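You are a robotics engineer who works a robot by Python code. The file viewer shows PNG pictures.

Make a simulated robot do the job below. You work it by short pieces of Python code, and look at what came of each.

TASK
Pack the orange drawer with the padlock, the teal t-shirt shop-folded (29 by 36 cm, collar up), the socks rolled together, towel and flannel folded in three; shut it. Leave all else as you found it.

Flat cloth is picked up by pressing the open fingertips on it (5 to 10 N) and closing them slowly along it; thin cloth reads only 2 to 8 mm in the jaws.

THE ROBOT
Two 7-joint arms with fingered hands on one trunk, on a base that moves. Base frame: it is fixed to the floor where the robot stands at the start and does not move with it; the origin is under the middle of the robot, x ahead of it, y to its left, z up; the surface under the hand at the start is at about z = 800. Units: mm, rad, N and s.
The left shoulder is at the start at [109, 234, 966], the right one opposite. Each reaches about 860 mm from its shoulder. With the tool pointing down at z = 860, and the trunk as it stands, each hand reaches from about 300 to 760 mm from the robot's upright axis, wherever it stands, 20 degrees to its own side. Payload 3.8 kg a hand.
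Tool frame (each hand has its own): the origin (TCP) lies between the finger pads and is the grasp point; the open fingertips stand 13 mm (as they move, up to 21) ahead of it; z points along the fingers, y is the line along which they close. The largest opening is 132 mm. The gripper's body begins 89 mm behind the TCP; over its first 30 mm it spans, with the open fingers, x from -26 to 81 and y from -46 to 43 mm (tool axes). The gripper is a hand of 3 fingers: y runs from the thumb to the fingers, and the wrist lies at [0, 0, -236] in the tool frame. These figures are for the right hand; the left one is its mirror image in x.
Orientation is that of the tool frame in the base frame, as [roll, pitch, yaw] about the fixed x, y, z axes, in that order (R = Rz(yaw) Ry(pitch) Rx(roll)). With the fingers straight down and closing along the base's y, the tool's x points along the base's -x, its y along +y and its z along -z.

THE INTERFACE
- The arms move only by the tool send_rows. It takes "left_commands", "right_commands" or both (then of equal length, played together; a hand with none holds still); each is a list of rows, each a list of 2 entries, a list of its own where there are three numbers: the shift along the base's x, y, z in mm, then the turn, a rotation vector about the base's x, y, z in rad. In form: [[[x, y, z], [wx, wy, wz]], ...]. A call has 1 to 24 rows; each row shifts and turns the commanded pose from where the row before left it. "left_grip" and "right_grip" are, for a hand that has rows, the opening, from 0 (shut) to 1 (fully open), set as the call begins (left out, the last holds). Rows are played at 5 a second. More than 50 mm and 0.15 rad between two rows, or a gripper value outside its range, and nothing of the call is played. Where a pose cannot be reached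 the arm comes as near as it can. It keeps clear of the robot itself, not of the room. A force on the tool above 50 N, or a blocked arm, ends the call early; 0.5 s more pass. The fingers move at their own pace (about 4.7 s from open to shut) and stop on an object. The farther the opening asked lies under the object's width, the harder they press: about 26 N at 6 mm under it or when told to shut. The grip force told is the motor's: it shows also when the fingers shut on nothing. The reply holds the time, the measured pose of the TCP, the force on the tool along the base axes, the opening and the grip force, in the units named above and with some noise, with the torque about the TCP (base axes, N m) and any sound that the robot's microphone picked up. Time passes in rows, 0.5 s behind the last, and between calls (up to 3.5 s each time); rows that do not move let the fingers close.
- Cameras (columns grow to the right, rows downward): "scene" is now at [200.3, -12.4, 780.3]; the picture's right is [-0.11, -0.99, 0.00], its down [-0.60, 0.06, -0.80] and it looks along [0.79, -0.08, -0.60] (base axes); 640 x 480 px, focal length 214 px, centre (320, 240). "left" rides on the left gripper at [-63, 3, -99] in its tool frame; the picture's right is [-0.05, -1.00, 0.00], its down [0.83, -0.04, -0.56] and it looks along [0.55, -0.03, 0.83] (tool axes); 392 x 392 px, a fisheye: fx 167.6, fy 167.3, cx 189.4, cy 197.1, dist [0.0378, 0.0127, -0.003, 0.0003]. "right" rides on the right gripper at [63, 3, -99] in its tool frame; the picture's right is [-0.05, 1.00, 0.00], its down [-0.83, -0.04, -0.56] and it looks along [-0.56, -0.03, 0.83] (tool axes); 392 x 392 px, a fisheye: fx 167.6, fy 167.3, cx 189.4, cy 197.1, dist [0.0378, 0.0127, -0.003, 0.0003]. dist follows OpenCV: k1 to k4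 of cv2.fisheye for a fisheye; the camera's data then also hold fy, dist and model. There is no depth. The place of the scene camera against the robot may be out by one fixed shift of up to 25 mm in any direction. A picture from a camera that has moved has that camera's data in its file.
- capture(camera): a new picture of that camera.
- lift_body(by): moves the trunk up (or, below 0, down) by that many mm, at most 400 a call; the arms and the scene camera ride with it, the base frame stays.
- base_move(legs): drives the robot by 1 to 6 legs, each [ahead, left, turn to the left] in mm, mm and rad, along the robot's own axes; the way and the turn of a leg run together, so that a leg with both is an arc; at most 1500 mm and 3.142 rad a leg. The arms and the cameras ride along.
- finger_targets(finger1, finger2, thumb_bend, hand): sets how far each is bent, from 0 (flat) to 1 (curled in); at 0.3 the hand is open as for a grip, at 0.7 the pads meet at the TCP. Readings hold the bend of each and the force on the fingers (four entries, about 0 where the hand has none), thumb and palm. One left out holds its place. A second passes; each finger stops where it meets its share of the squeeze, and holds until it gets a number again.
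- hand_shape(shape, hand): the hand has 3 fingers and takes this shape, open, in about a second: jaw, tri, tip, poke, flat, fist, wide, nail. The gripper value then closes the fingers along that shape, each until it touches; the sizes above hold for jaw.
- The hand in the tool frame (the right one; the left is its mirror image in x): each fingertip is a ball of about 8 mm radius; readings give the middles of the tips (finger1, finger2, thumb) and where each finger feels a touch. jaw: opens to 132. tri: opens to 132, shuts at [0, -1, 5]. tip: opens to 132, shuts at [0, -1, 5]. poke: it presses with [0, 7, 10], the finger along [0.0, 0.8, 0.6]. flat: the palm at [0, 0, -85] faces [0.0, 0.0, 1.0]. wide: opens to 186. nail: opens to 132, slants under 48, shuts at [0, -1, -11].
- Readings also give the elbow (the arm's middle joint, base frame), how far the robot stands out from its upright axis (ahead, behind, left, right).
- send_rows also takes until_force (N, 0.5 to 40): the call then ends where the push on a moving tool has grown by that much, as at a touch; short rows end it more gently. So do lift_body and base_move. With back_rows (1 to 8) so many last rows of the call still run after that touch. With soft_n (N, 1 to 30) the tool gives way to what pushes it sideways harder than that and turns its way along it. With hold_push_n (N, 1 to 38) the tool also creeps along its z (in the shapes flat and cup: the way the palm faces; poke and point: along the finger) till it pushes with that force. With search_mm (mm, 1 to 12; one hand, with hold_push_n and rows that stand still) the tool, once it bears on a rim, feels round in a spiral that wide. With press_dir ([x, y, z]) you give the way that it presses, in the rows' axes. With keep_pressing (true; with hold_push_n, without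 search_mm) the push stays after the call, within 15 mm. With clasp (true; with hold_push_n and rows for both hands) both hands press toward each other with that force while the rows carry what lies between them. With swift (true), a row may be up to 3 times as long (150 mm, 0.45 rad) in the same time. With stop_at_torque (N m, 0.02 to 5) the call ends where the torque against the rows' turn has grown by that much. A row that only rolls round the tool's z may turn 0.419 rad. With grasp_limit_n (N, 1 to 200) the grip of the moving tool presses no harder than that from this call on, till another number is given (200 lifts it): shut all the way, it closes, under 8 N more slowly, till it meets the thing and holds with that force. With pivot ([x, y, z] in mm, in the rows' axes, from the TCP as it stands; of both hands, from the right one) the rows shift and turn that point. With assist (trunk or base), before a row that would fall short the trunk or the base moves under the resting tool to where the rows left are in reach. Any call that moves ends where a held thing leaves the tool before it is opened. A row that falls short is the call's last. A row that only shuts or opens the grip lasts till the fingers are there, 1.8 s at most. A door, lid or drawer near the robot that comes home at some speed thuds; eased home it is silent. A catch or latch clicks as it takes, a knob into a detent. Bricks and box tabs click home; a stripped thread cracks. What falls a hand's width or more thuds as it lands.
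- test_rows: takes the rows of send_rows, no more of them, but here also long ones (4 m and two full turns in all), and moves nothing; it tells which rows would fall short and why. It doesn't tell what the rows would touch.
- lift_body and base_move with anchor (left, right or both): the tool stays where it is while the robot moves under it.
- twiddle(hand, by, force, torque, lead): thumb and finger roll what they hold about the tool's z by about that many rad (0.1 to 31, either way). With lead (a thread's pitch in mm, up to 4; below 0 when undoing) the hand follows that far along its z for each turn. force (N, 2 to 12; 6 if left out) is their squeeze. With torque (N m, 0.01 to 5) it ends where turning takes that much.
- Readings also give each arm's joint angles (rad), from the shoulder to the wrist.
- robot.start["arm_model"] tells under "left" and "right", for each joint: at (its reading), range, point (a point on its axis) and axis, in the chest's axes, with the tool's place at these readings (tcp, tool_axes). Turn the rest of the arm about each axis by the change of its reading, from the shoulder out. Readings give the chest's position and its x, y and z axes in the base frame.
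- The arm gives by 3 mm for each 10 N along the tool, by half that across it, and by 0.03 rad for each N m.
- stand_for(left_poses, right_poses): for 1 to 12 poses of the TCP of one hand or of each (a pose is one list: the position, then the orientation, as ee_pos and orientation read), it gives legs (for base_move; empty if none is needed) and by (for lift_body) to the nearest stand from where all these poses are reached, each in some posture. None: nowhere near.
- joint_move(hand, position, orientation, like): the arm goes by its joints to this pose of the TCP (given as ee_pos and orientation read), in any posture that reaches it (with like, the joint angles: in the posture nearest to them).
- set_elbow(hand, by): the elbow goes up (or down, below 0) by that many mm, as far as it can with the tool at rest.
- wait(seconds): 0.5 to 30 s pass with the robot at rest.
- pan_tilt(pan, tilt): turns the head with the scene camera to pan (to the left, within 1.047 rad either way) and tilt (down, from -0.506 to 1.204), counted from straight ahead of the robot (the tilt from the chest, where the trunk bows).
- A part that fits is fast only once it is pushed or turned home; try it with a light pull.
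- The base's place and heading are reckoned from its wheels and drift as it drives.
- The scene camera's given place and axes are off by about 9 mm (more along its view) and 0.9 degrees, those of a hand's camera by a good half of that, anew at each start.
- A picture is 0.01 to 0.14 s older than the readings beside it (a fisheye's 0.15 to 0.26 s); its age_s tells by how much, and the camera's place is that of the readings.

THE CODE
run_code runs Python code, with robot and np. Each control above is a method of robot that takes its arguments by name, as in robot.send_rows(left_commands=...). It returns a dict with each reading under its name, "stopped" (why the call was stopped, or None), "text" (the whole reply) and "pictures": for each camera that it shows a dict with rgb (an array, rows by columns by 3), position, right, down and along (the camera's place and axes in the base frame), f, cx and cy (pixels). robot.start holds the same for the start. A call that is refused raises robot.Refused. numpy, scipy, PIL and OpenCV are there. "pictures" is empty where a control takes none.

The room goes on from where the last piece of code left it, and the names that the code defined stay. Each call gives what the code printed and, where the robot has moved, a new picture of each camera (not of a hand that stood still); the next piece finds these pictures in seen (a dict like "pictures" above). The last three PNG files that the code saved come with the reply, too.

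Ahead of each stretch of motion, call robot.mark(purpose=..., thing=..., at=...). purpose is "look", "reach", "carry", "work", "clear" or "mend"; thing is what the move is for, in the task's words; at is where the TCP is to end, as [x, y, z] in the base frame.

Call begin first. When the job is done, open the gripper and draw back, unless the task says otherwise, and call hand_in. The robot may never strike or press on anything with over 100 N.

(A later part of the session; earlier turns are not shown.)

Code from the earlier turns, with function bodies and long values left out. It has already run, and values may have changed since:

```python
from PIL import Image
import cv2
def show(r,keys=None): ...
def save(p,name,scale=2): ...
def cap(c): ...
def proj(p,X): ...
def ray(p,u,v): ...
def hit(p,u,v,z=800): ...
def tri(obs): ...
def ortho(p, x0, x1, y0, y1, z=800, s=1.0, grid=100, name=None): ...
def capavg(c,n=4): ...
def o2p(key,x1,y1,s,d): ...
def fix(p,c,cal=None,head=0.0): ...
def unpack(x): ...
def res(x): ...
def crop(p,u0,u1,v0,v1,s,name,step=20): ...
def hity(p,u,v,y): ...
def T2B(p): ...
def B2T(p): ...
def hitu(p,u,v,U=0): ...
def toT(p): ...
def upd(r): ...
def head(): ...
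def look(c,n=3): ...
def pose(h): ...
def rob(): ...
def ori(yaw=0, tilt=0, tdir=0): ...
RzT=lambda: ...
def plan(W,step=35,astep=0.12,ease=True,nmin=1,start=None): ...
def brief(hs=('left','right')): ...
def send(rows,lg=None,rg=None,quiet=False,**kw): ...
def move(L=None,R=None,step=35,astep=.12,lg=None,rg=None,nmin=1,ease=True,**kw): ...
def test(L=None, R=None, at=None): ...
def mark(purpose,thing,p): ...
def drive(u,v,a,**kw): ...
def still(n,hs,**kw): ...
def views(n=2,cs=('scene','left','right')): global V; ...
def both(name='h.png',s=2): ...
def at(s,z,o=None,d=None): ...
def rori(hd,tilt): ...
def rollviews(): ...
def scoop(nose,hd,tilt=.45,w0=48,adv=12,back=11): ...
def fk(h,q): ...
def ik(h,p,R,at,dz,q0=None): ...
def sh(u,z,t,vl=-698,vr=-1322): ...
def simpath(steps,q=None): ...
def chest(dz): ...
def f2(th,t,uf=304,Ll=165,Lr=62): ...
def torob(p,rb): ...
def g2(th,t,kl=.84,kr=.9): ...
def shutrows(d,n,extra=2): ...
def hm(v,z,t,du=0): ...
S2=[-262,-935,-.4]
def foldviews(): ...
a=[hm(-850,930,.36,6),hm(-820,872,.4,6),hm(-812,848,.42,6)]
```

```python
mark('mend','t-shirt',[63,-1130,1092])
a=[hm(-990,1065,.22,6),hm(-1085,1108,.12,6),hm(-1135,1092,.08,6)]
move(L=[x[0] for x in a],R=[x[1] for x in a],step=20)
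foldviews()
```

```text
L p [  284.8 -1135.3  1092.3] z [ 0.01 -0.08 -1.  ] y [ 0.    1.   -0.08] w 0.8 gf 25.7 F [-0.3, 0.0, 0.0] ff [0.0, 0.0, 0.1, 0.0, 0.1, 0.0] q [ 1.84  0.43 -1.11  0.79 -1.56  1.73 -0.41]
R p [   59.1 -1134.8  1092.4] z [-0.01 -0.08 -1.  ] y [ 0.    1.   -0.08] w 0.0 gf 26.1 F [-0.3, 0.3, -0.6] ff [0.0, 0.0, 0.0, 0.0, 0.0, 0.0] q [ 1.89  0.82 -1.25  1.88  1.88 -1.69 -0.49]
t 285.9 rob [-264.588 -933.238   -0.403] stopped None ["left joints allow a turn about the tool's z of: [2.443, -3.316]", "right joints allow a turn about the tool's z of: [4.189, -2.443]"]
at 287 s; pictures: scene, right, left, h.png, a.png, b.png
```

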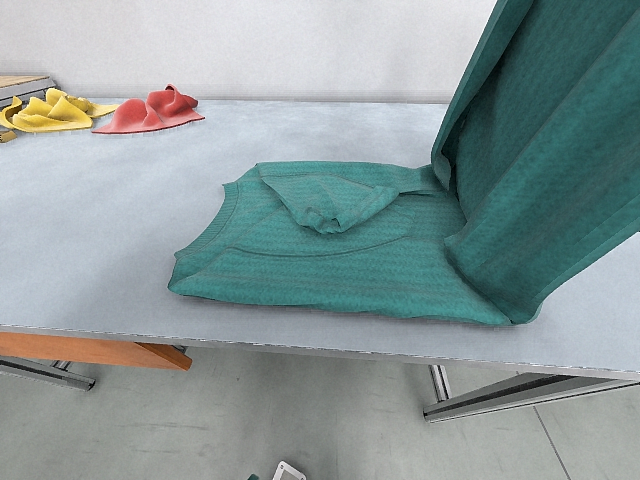

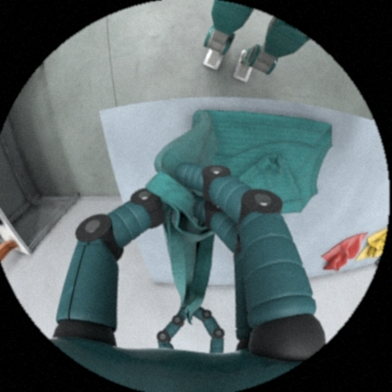

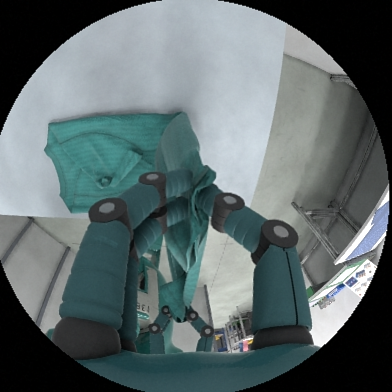

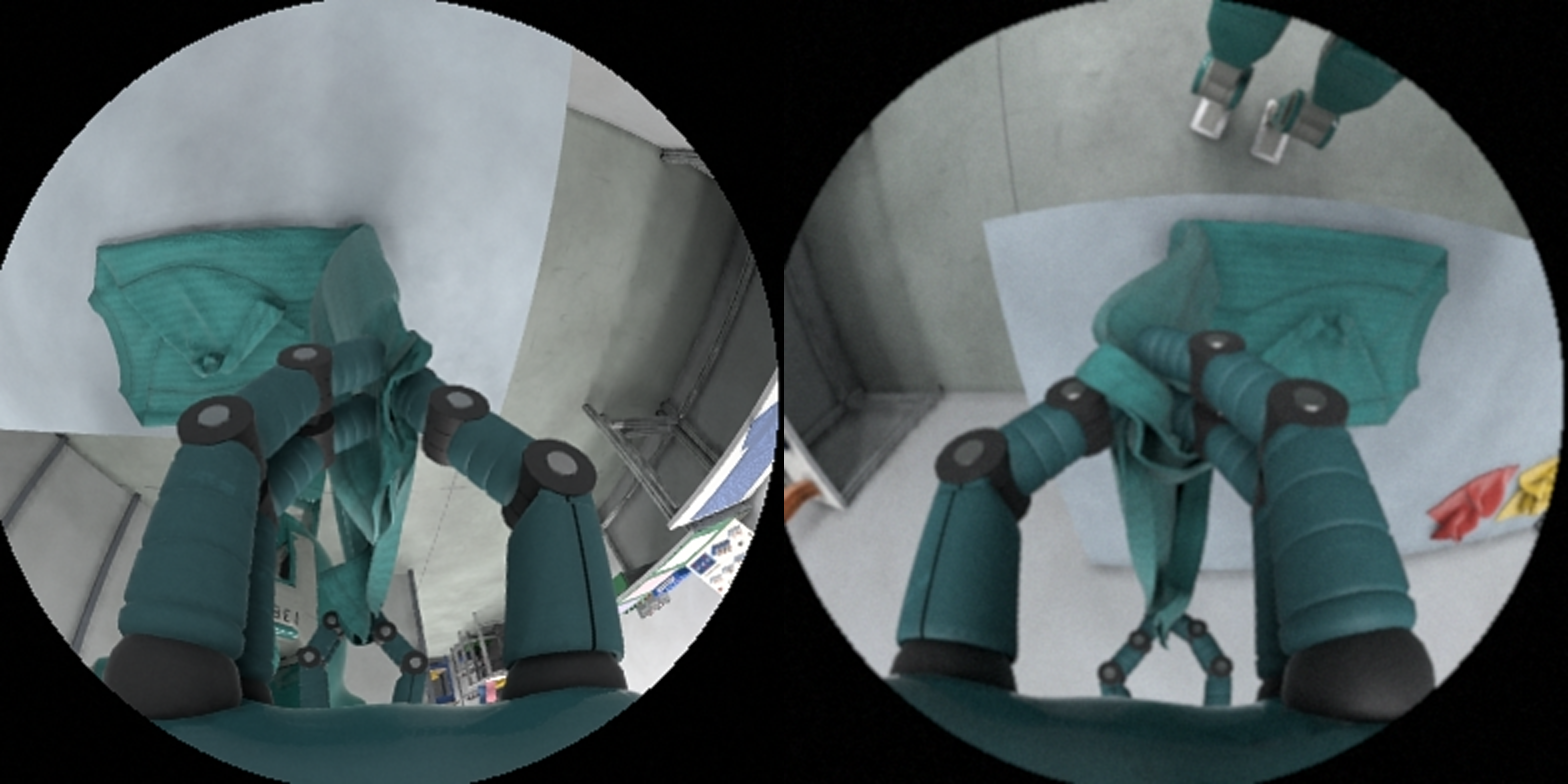

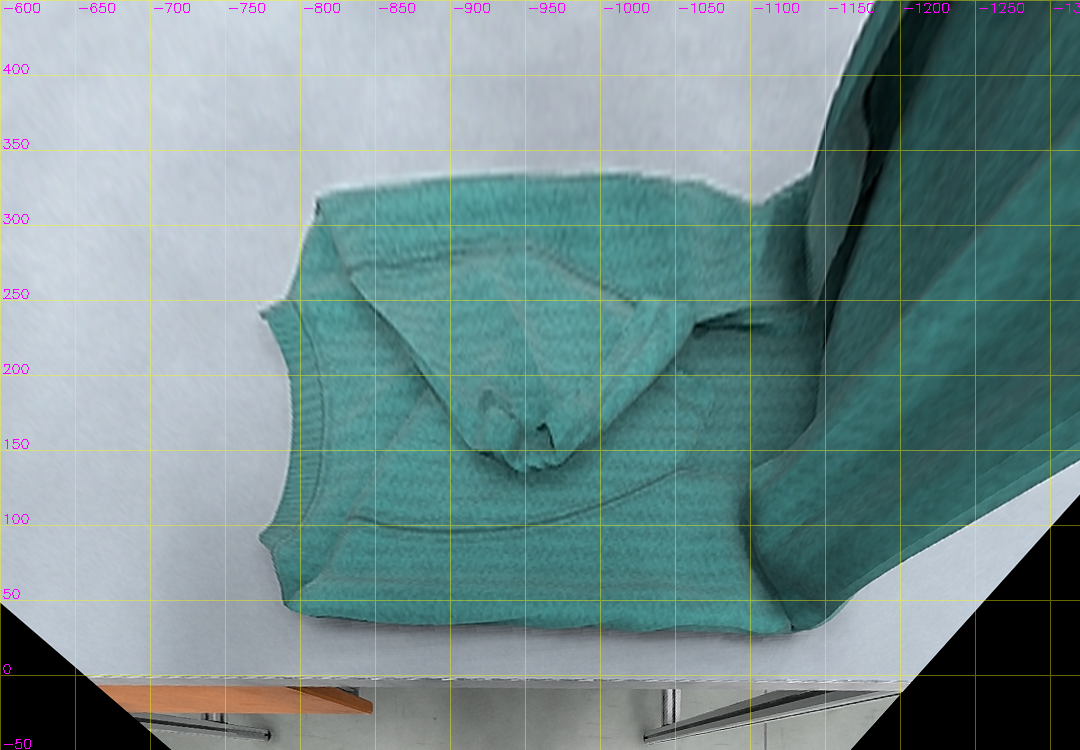

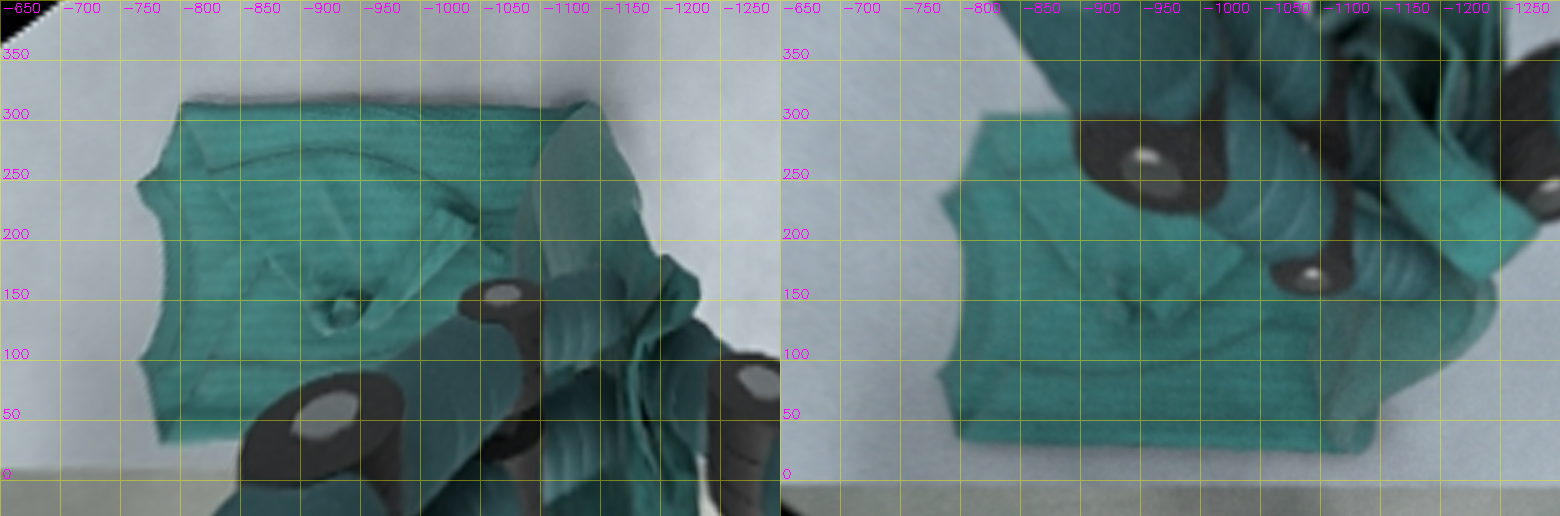

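```python
brief()
```

```text
L p [  284.8 -1135.3  1092.3] z [ 0.01 -0.08 -1.  ] y [ 0.    1.   -0.08] w 0.8 gf 25.7 F [-0.3, 0.0, 0.0] ff [0.0, 0.0, 0.1, 0.0, 0.1, 0.0] q [ 1.84  0.43 -1.11  0.79 -1.56  1.73 -0.41]
R p [   59.1 -1134.8  1092.4] z [-0.01 -0.08 -1.  ] y [ 0.    1.   -0.08] w 0.0 gf 26.1 F [-0.3, 0.3, -0.6] ff [0.0, 0.0, 0.0, 0.0, 0.0, 0.0] q [ 1.89  0.82 -1.25  1.88  1.88 -1.69 -0.49]
t 285.9 rob [-264.588 -933.238   -0.403] stopped None ["left joints allow a turn about the tool's z of: [2.443, -3.316]", "right joints allow a turn about the tool's z of: [4.189, -2.443]"]
at 287 s; pictures: none, as the robot has not moved
```

```python
foldviews()
Image.fromarray(cv2.resize(V['scene']['rgb'],None,fx=2,fy=2,interpolation=cv2.INTER_CUBIC)).save('a.png')
```

```text
at 287 s; pictures: h.png, b.png, a.png
```

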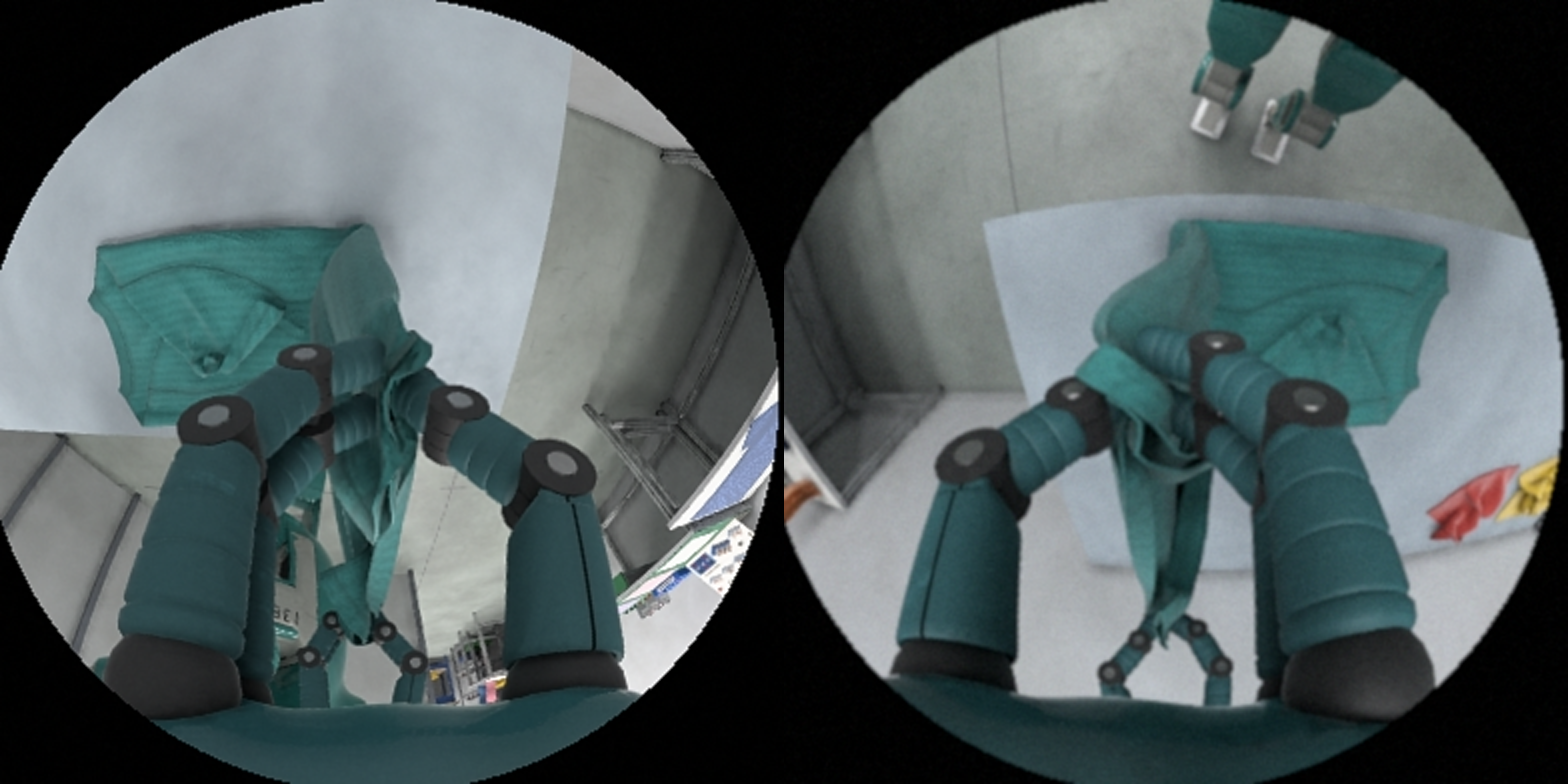

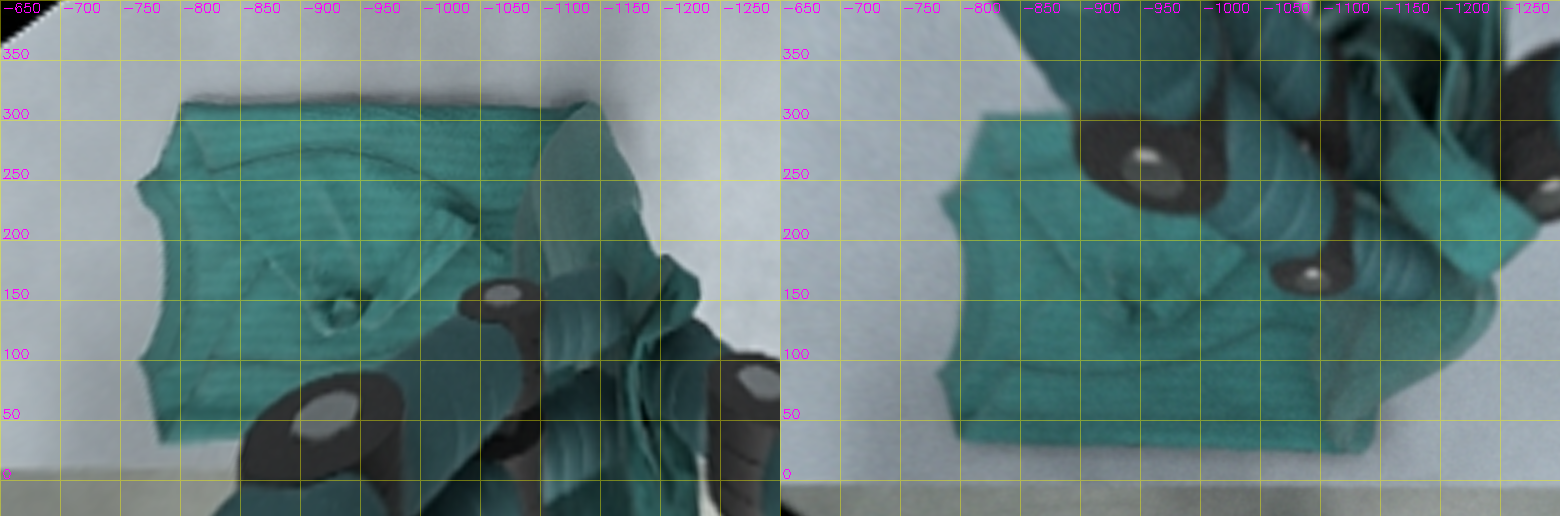

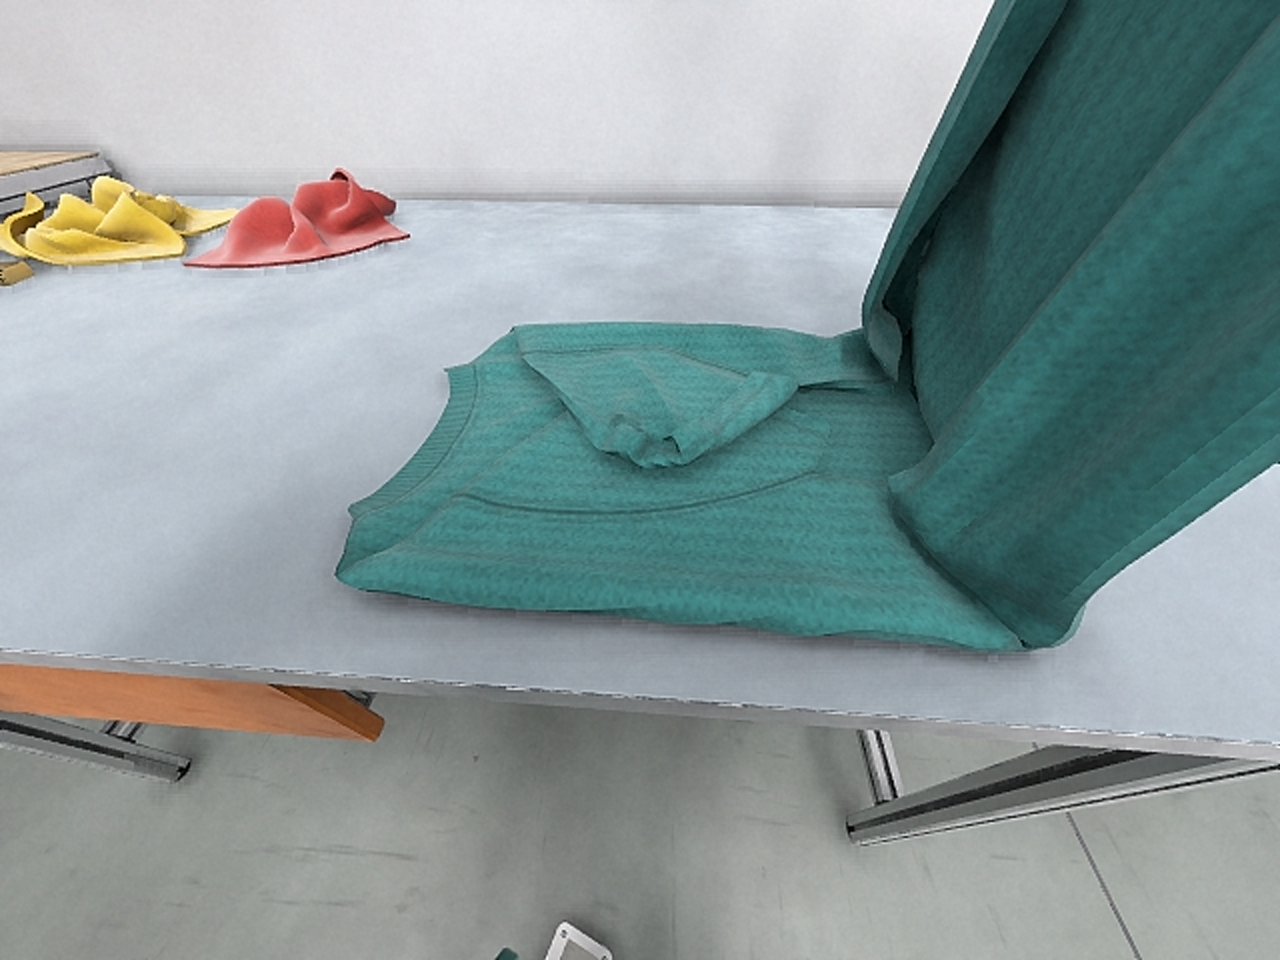

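```python
mark('work','teal t-shirt',[285,-930,932])
w=[hm(-1030,1026,.2,6),hm(-930,940,.3,6)]
test([a for a,b in w],[b for a,b in w])
move(L=[a for a,b in w],R=[b for a,b in w],step=25)
foldviews()
```

```text
every row is in reach
L p [ 285.  -929.9  939.8] z [-0.01 -0.29 -0.96] y [ 0.    0.96 -0.29] w 0.8 gf 26.6 F [-0.4, -0.2, 0.4] ff [0.0, 0.1, 0.0, 0.1, 0.0, 0.0] q [ 1.2   1.13 -0.98  1.69 -1.54  1.33 -0.39]
R p [  58.8 -929.8  938.9] z [ 0.   -0.29 -0.96] y [ 0.    0.96 -0.29] w 0.0 gf 26.0 F [-0.3, -0.1, -0.2] ff [0.1, 0.0, 0.0, 0.0, 0.1, 0.0] q [ 1.94  0.04 -1.5   1.52  1.69 -1.59 -0.13]
t 290.0 rob [-264.574 -933.337   -0.403] stopped None ["left joints allow a turn about the tool's z of: [2.618, -3.316]", "right joints allow a turn about the tool's z of: [3.142, -2.793]"]
at 290 s; pictures: scene, right, left, h.png, a.png, b.png
```

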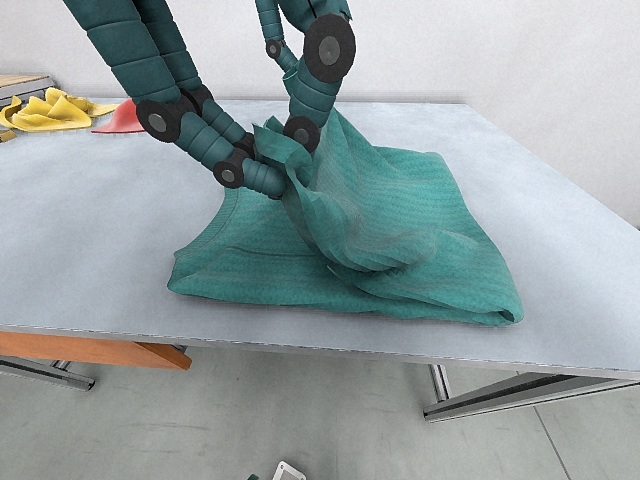

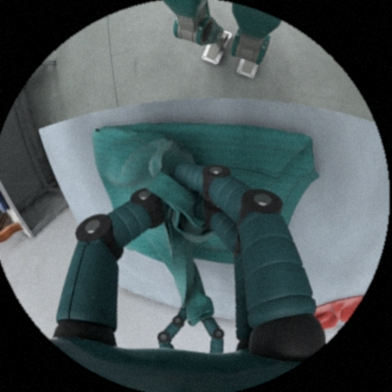

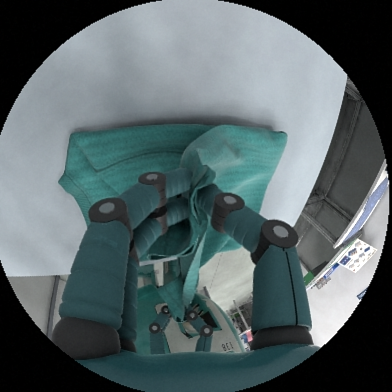

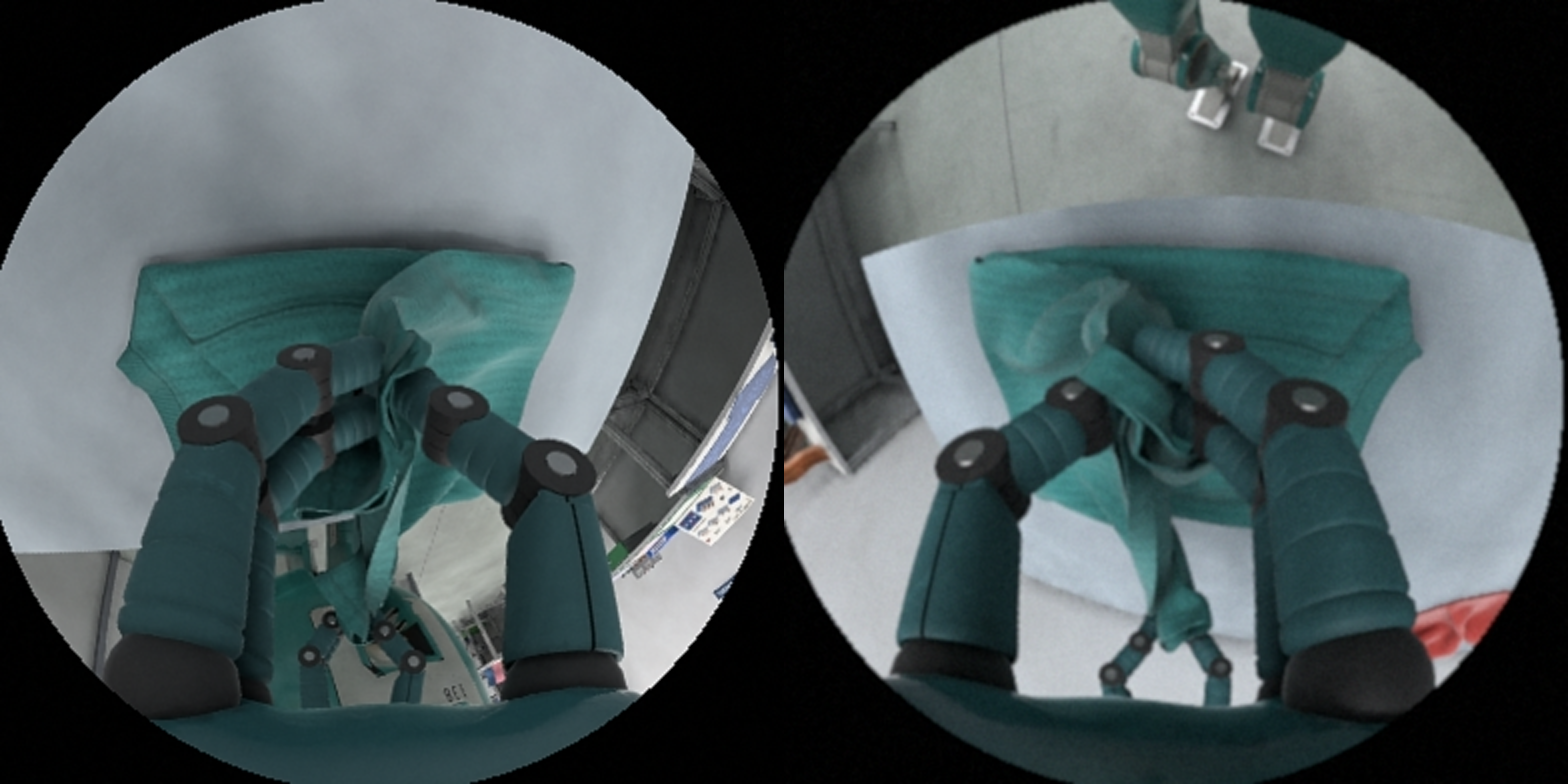

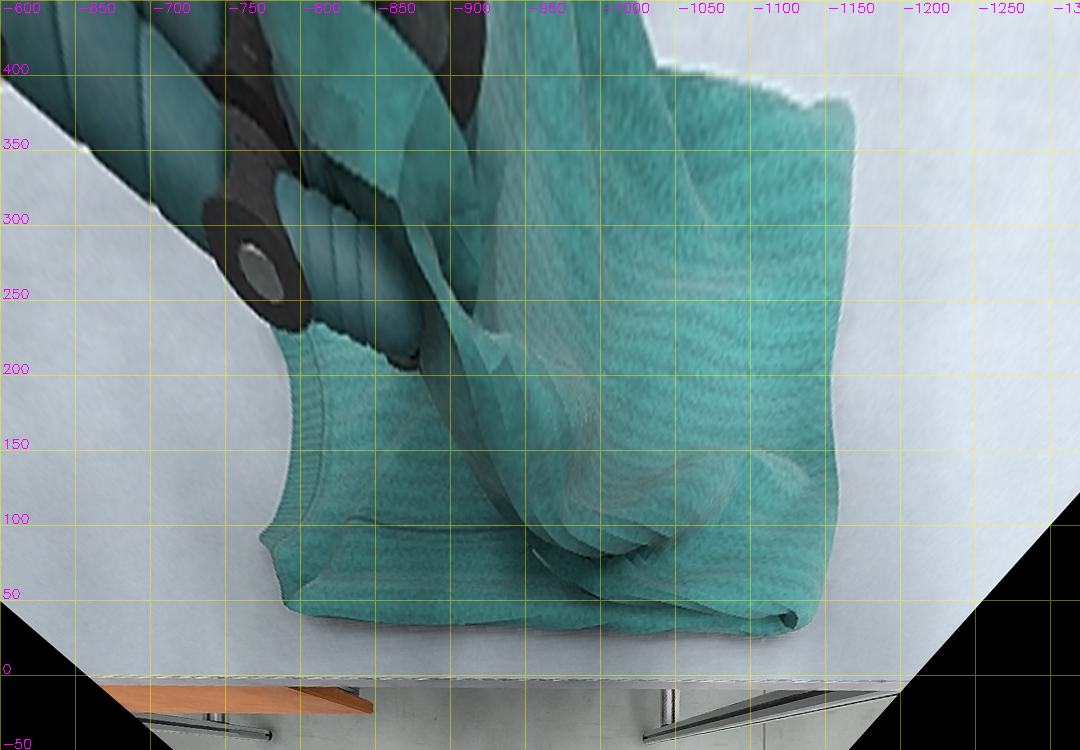

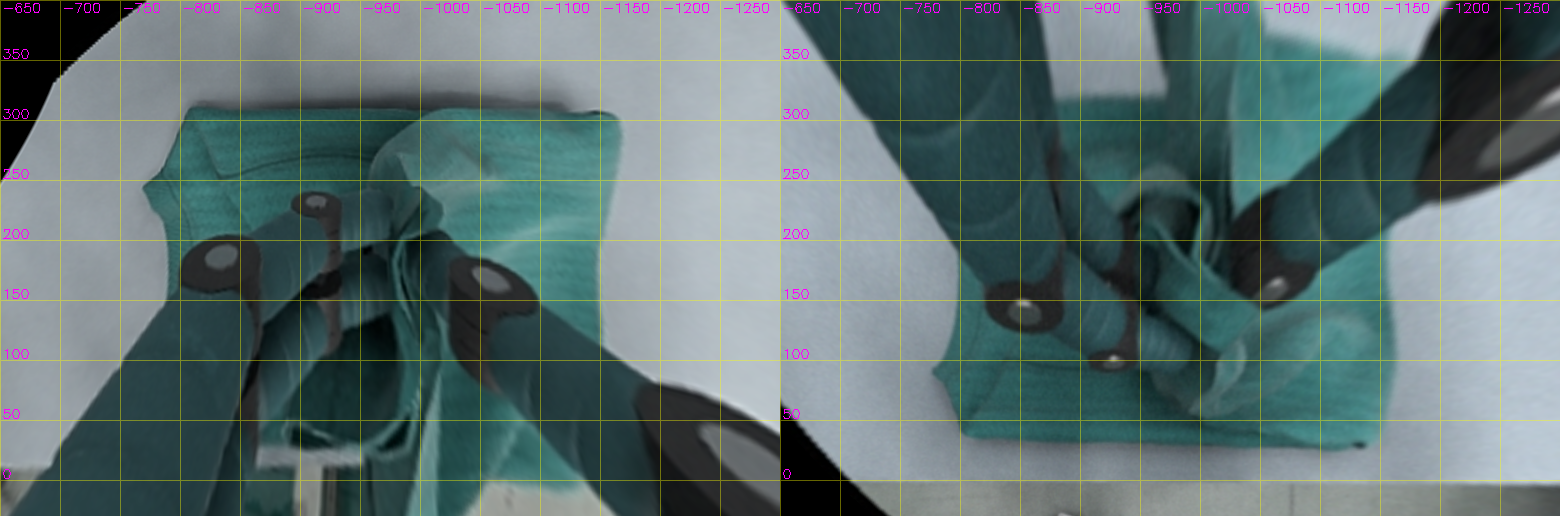

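```python
w=[hm(-872,885,.36,6),hm(-842,850,.4,6)]
test([a for a,b in w],[b for a,b in w])
test([a for a,b in w],[b for a,b in w],at=[-262,-800,-0.25])
```

```text
right hand would fall short: row 2 (row 2: joint 2 at its end (1 is at the shoulder); short by 3.0 mm and 0.0 rad; the last pose is in reach with the trunk moved by -50.0 mm; with assist the robot looks for a place from which the rows are in reach)
every row is in reach
at 290 s; pictures: scene
```

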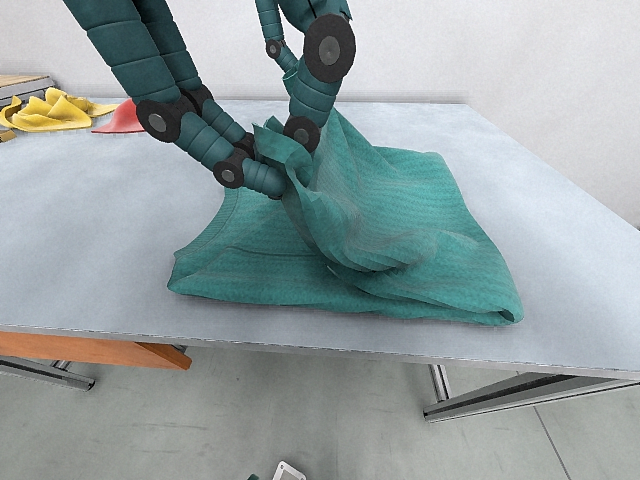

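```python
mark('work','teal t-shirt',[285,-850,860])
drive(-262,-810,-0.27,anchor='both')
w=[hm(-880,890,.36,8),hm(-850,858,.4,8)]
move(L=[a for a,b in w],R=[b for a,b in w],step=20)
foldviews()
```

```text
L p [ 283.4 -933.   939.6] z [-0.01 -0.3  -0.95] y [ 0.    0.95 -0.3 ] w 0.8 gf 26.2 F [-0.1, -0.2, 0.1] ff [0.0, 0.0, 0.1, 0.0, 0.0, 0.0] q [ 1.44  0.61 -1.08  1.27 -1.63  1.36 -0.38]
R p [  57.1 -932.4  939.4] z [-0.   -0.29 -0.96] y [ 0.    0.96 -0.29] w 0.0 gf 26.6 F [-0.3, -0.2, -0.8] ff [0.0, 0.0, 0.0, 0.0, 0.1, 0.0] q [ 1.84  0.53 -1.57  1.94  1.63 -1.55 -0.09]
t 293.5 rob [-261.9   -806.482   -0.279] stopped None []
L p [ 287.5 -849.2  858. ] z [ 0.   -0.39 -0.92] y [-0.    0.92 -0.39] w 0.8 gf 26.2 F [-0.5, -0.6, 0.1] ff [0.0, 0.0, 0.0, 0.0, 0.0, 0.0] q [ 1.18  0.81 -1.05  1.45 -1.66  1.16 -0.5 ]
R p [  61.2 -849.4  858.3] z [-0.   -0.39 -0.92] y [ 0.    0.92 -0.39] w 0.0 gf 26.2 F [0.3, -0.5, -0.1] ff [0.0, 0.0, 0.0, 0.0, 0.1, 0.1] q [ 1.77  0.13 -1.67  1.6   1.56 -1.57 -0.02]
t 295.4 rob [-261.928 -806.284   -0.279] stopped None ["left joints allow a turn about the tool's z of: [2.443, -3.491]", "right joints allow a turn about the tool's z of: [2.967, -2.967]"]
at 296 s; pictures: scene, right, left, h.png, a.png, b.png
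```

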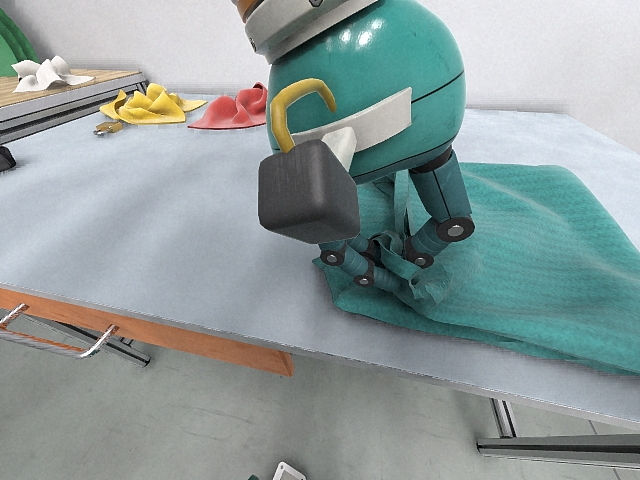

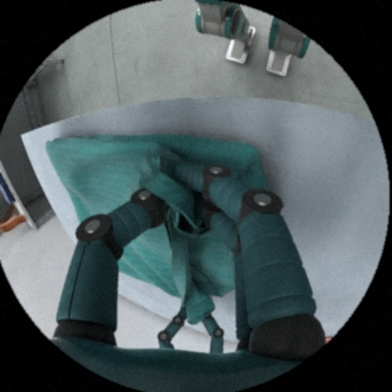

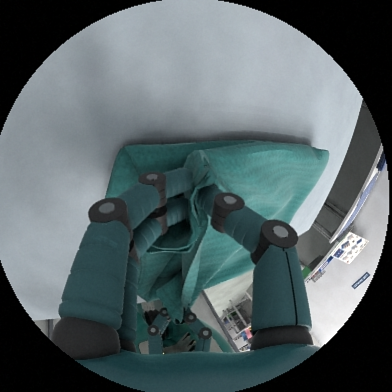

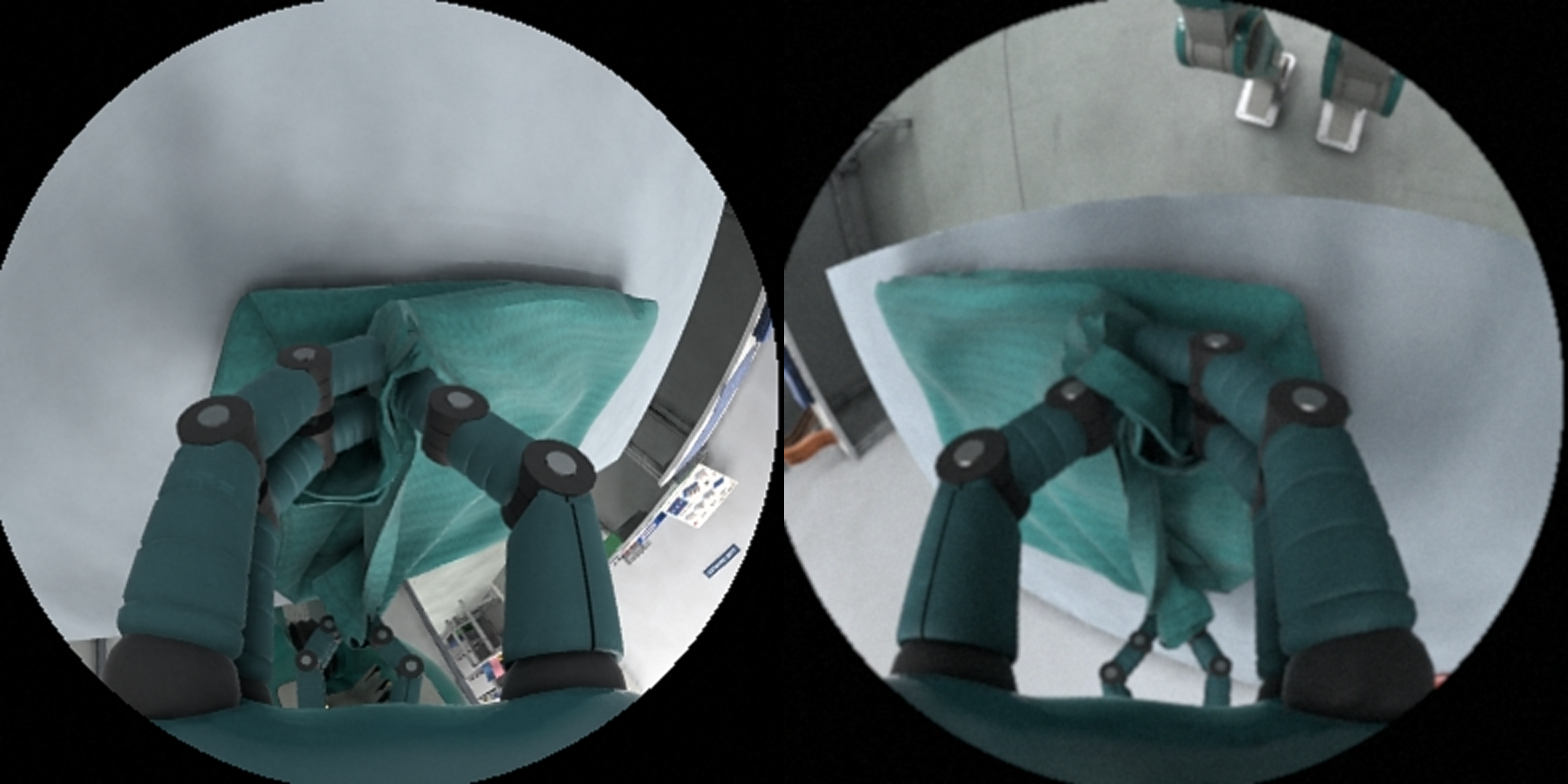

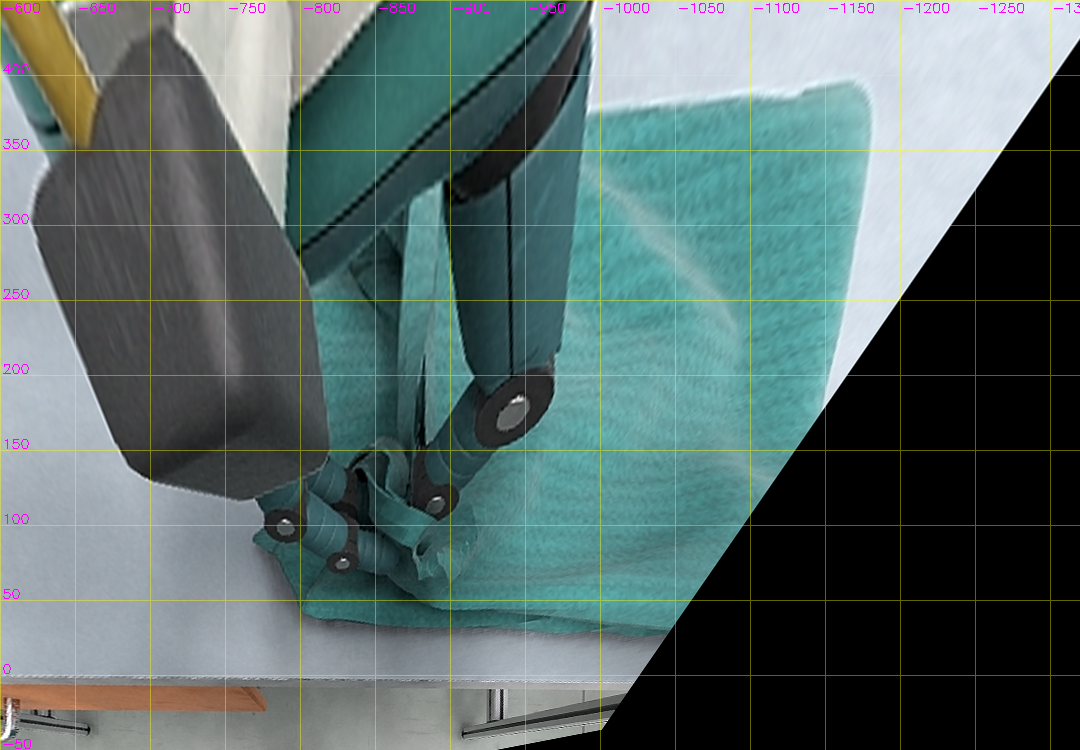

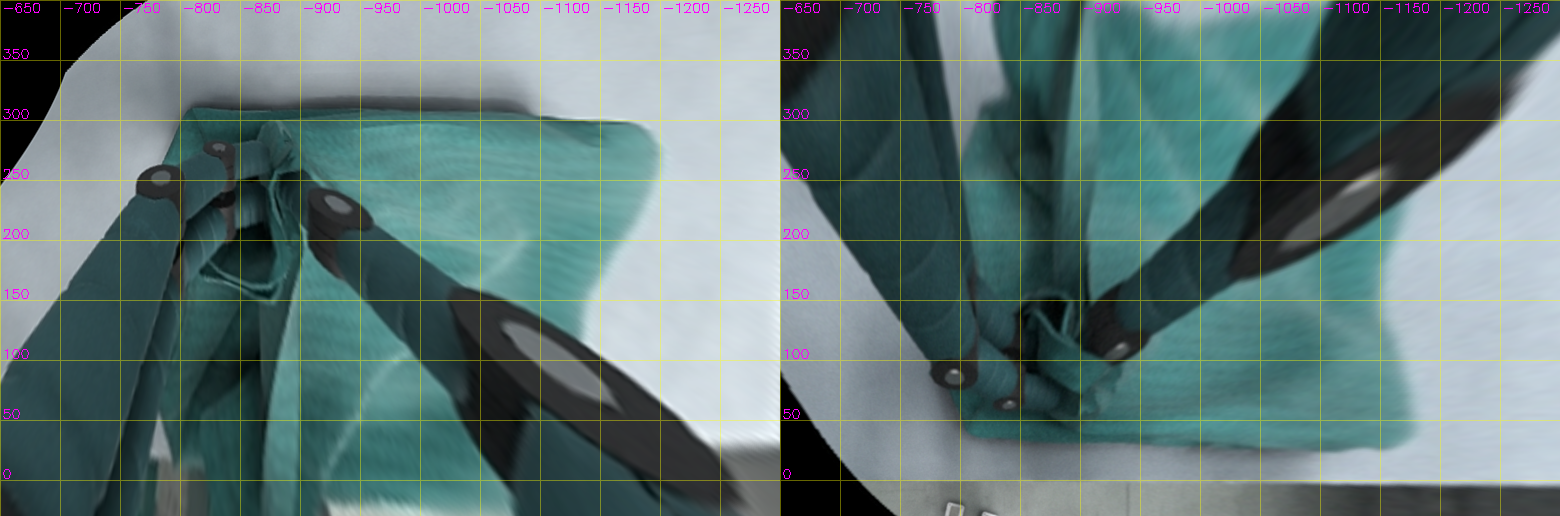

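```python
print(tri([(V['scene'],570,170),(V['left'],328,152)]))
for z in (805,815,825,835):
    print(z,hit(V['left'],328,152,z).round(),hit(V['right'],47,145,z).round(),hit(V['scene'],570,170,z).round(), hit(V['left'],272,226,z).round(), hit(V['right'],76,213,z).round())
print(hit(V['scene'],313,261,800),hit(V['scene'],336,306,800))
crop(V['left'],180,392,100,320,4,'a.png');crop(V['right'],0,220,100,320,4,'b.png');crop(V['scene'],280,640,130,400,3,'c.png')
```

```text
(array([  303.885, -1116.447,   834.431]), [2.2326630551356734, 2.2326630551356113])
805 [  293. -1188.   805.] [   35. -1167.   805.] [  374. -1178.   805.] [  132. -1066.   805.] [  203. -1166.   805.]
815 [  297. -1162.   815.] [   32. -1141.   815.] [  352. -1158.   815.] [  148. -1048.   815.] [  188. -1139.   815.]
825 [  301. -1135.   825.] [   30. -1115.   825.] [  330. -1139.   825.] [  163. -1030.   825.] [  173. -1113.   825.]
835 [  305. -1109.   835.] [   27. -1088.   835.] [  307. -1120.   835.] [  178. -1012.   835.] [  158. -1087.   835.]
[  92.736 -769.34   800.   ] [  42.421 -803.339  800.   ]
at 296 s; pictures: a.png, b.png, c.png
```

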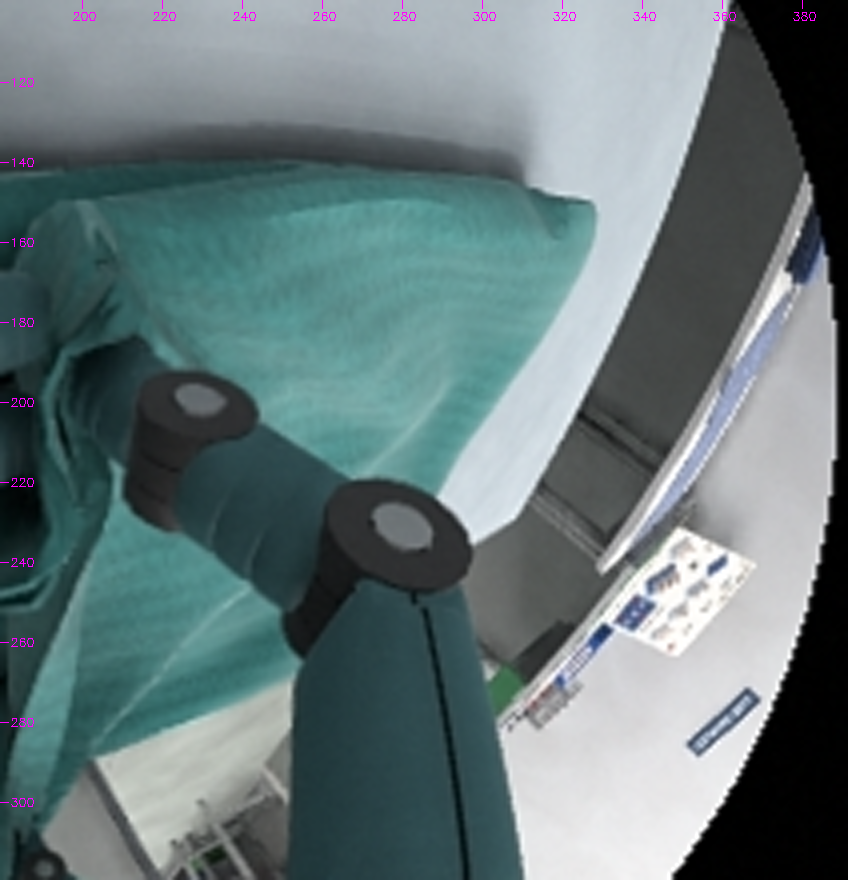

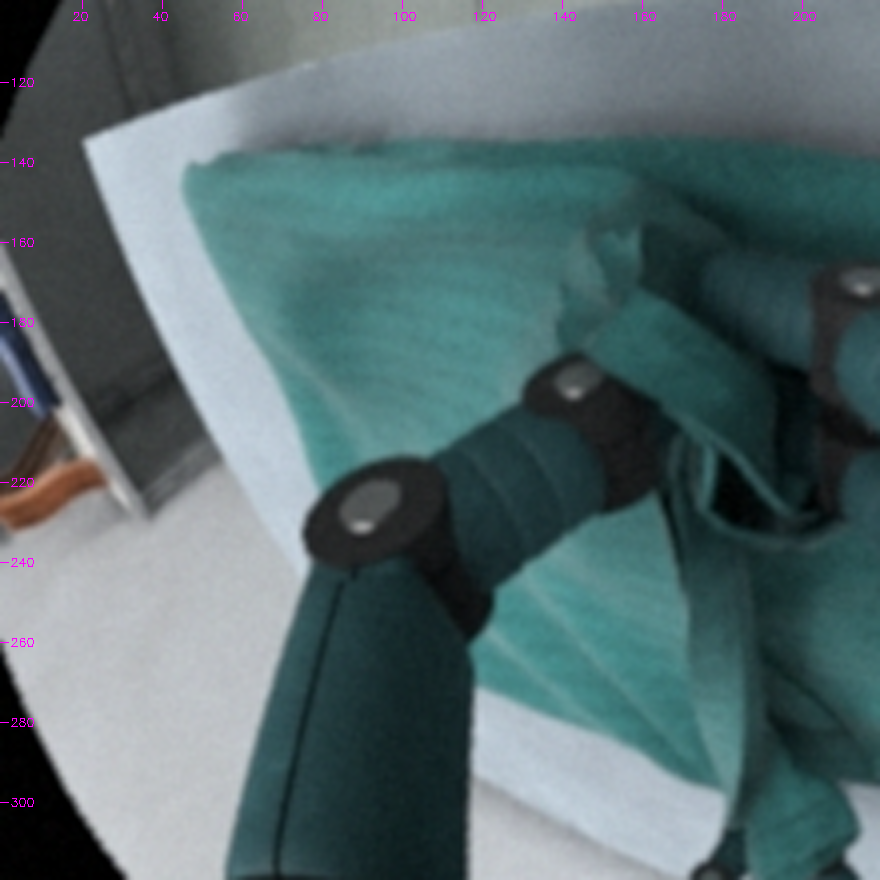

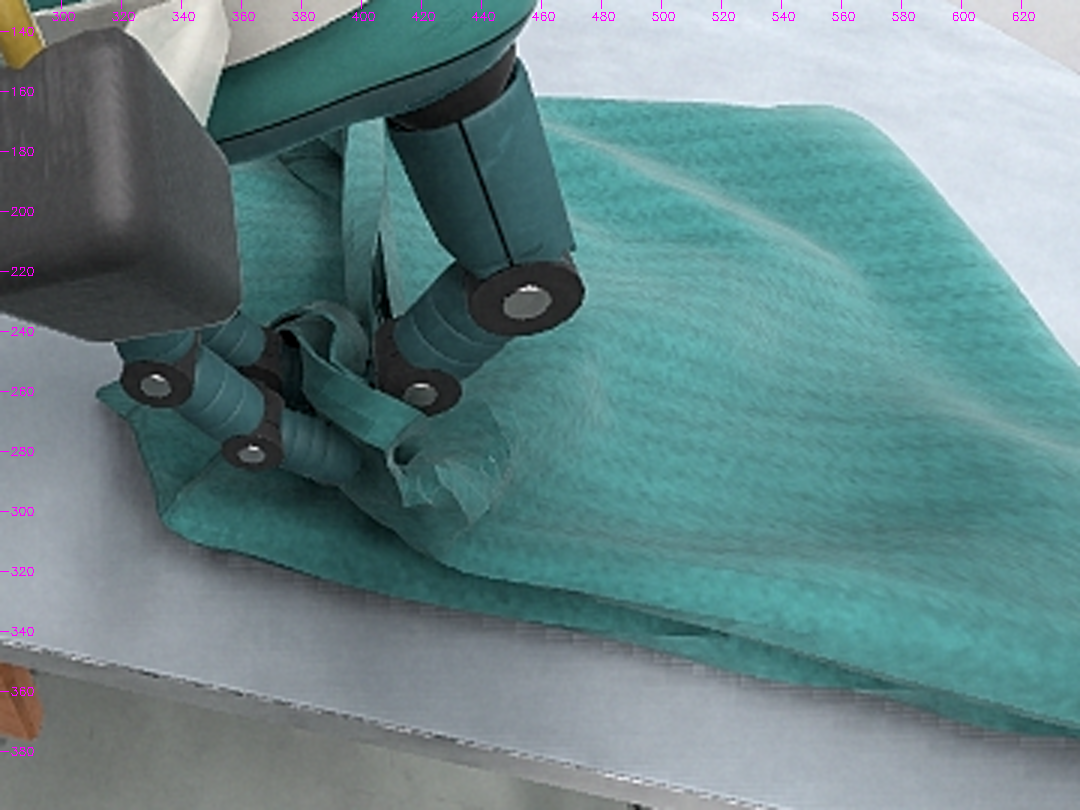

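```python
mark('work','teal t-shirt',[287,-850,838])
w=[hm(-850,838,.4,8)]
move(L=[a for a,b in w],R=[b for a,b in w],step=12,quiet=True)
mark('clear','teal t-shirt',[287,-800,960])
w=[hm(-846,842,.4,8)]
move(L=[a for a,b in w],R=[b for a,b in w],nmin=5,lg=0.25,rg=0.25)
w=[hm(-825,880,.35,8),hm(-810,960,.2,8)]
move(L=[a for a,b in w],R=[b for a,b in w],step=20)
foldviews()
```

```text
L p [ 287.1 -846.5  842.7] z [-0.   -0.39 -0.92] y [ 0.01  0.92 -0.39] w 33.8 gf 0.1 F [0.3, -0.2, 0.3] ff [0.0, 0.1, 0.0, 0.0, 0.1, 0.0] q [ 1.16  0.8  -1.06  1.43 -1.67  1.14 -0.53]
R p [  60.7 -846.1  841.7] z [-0.   -0.39 -0.92] y [ 0.    0.92 -0.39] w 25.7 gf 3.0 F [-0.3, -0.4, 0.0] ff [0.0, 0.0, 0.1, 0.0, 0.0, 0.1] q [ 1.74  0.1  -1.69  1.57  1.54 -1.56 -0.02]
t 298.2 rob [-261.928 -806.284   -0.279] stopped None ["left joints allow a turn about the tool's z of: [2.443, -3.491]", "right joints allow a turn about the tool's z of: [2.967, -2.967]"]
L p [ 287.2 -810.4  959.3] z [ 0.   -0.2  -0.98] y [-0.01  0.98 -0.2 ] w 33.8 gf 0.0 F [0.2, -0.1, 0.5] ff [0.1, 0.1, 0.1, 0.0, 0.1, 0.0] q [ 1.39  0.9  -1.05  1.52 -1.58  1.47 -0.4 ]
R p [  61.1 -810.3  959.8] z [-0.   -0.2  -0.98] y [-0.    0.98 -0.2 ] w 34.3 gf 0.2 F [-0.5, 0.1, -0.2] ff [0.0, 0.1, 0.1, 0.0, 0.1, 0.0] q [ 1.88  0.25 -1.43  1.7   1.69 -1.59 -0.04]
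t 300.6 rob [-261.928 -806.284   -0.279] stopped None ["left joints allow a turn about the tool's z of: [2.443, -3.316]", "right joints allow a turn about the tool's z of: [3.665, -2.967]"]
at 301 s; pictures: scene, right, left, h.png, a.png, b.png
```

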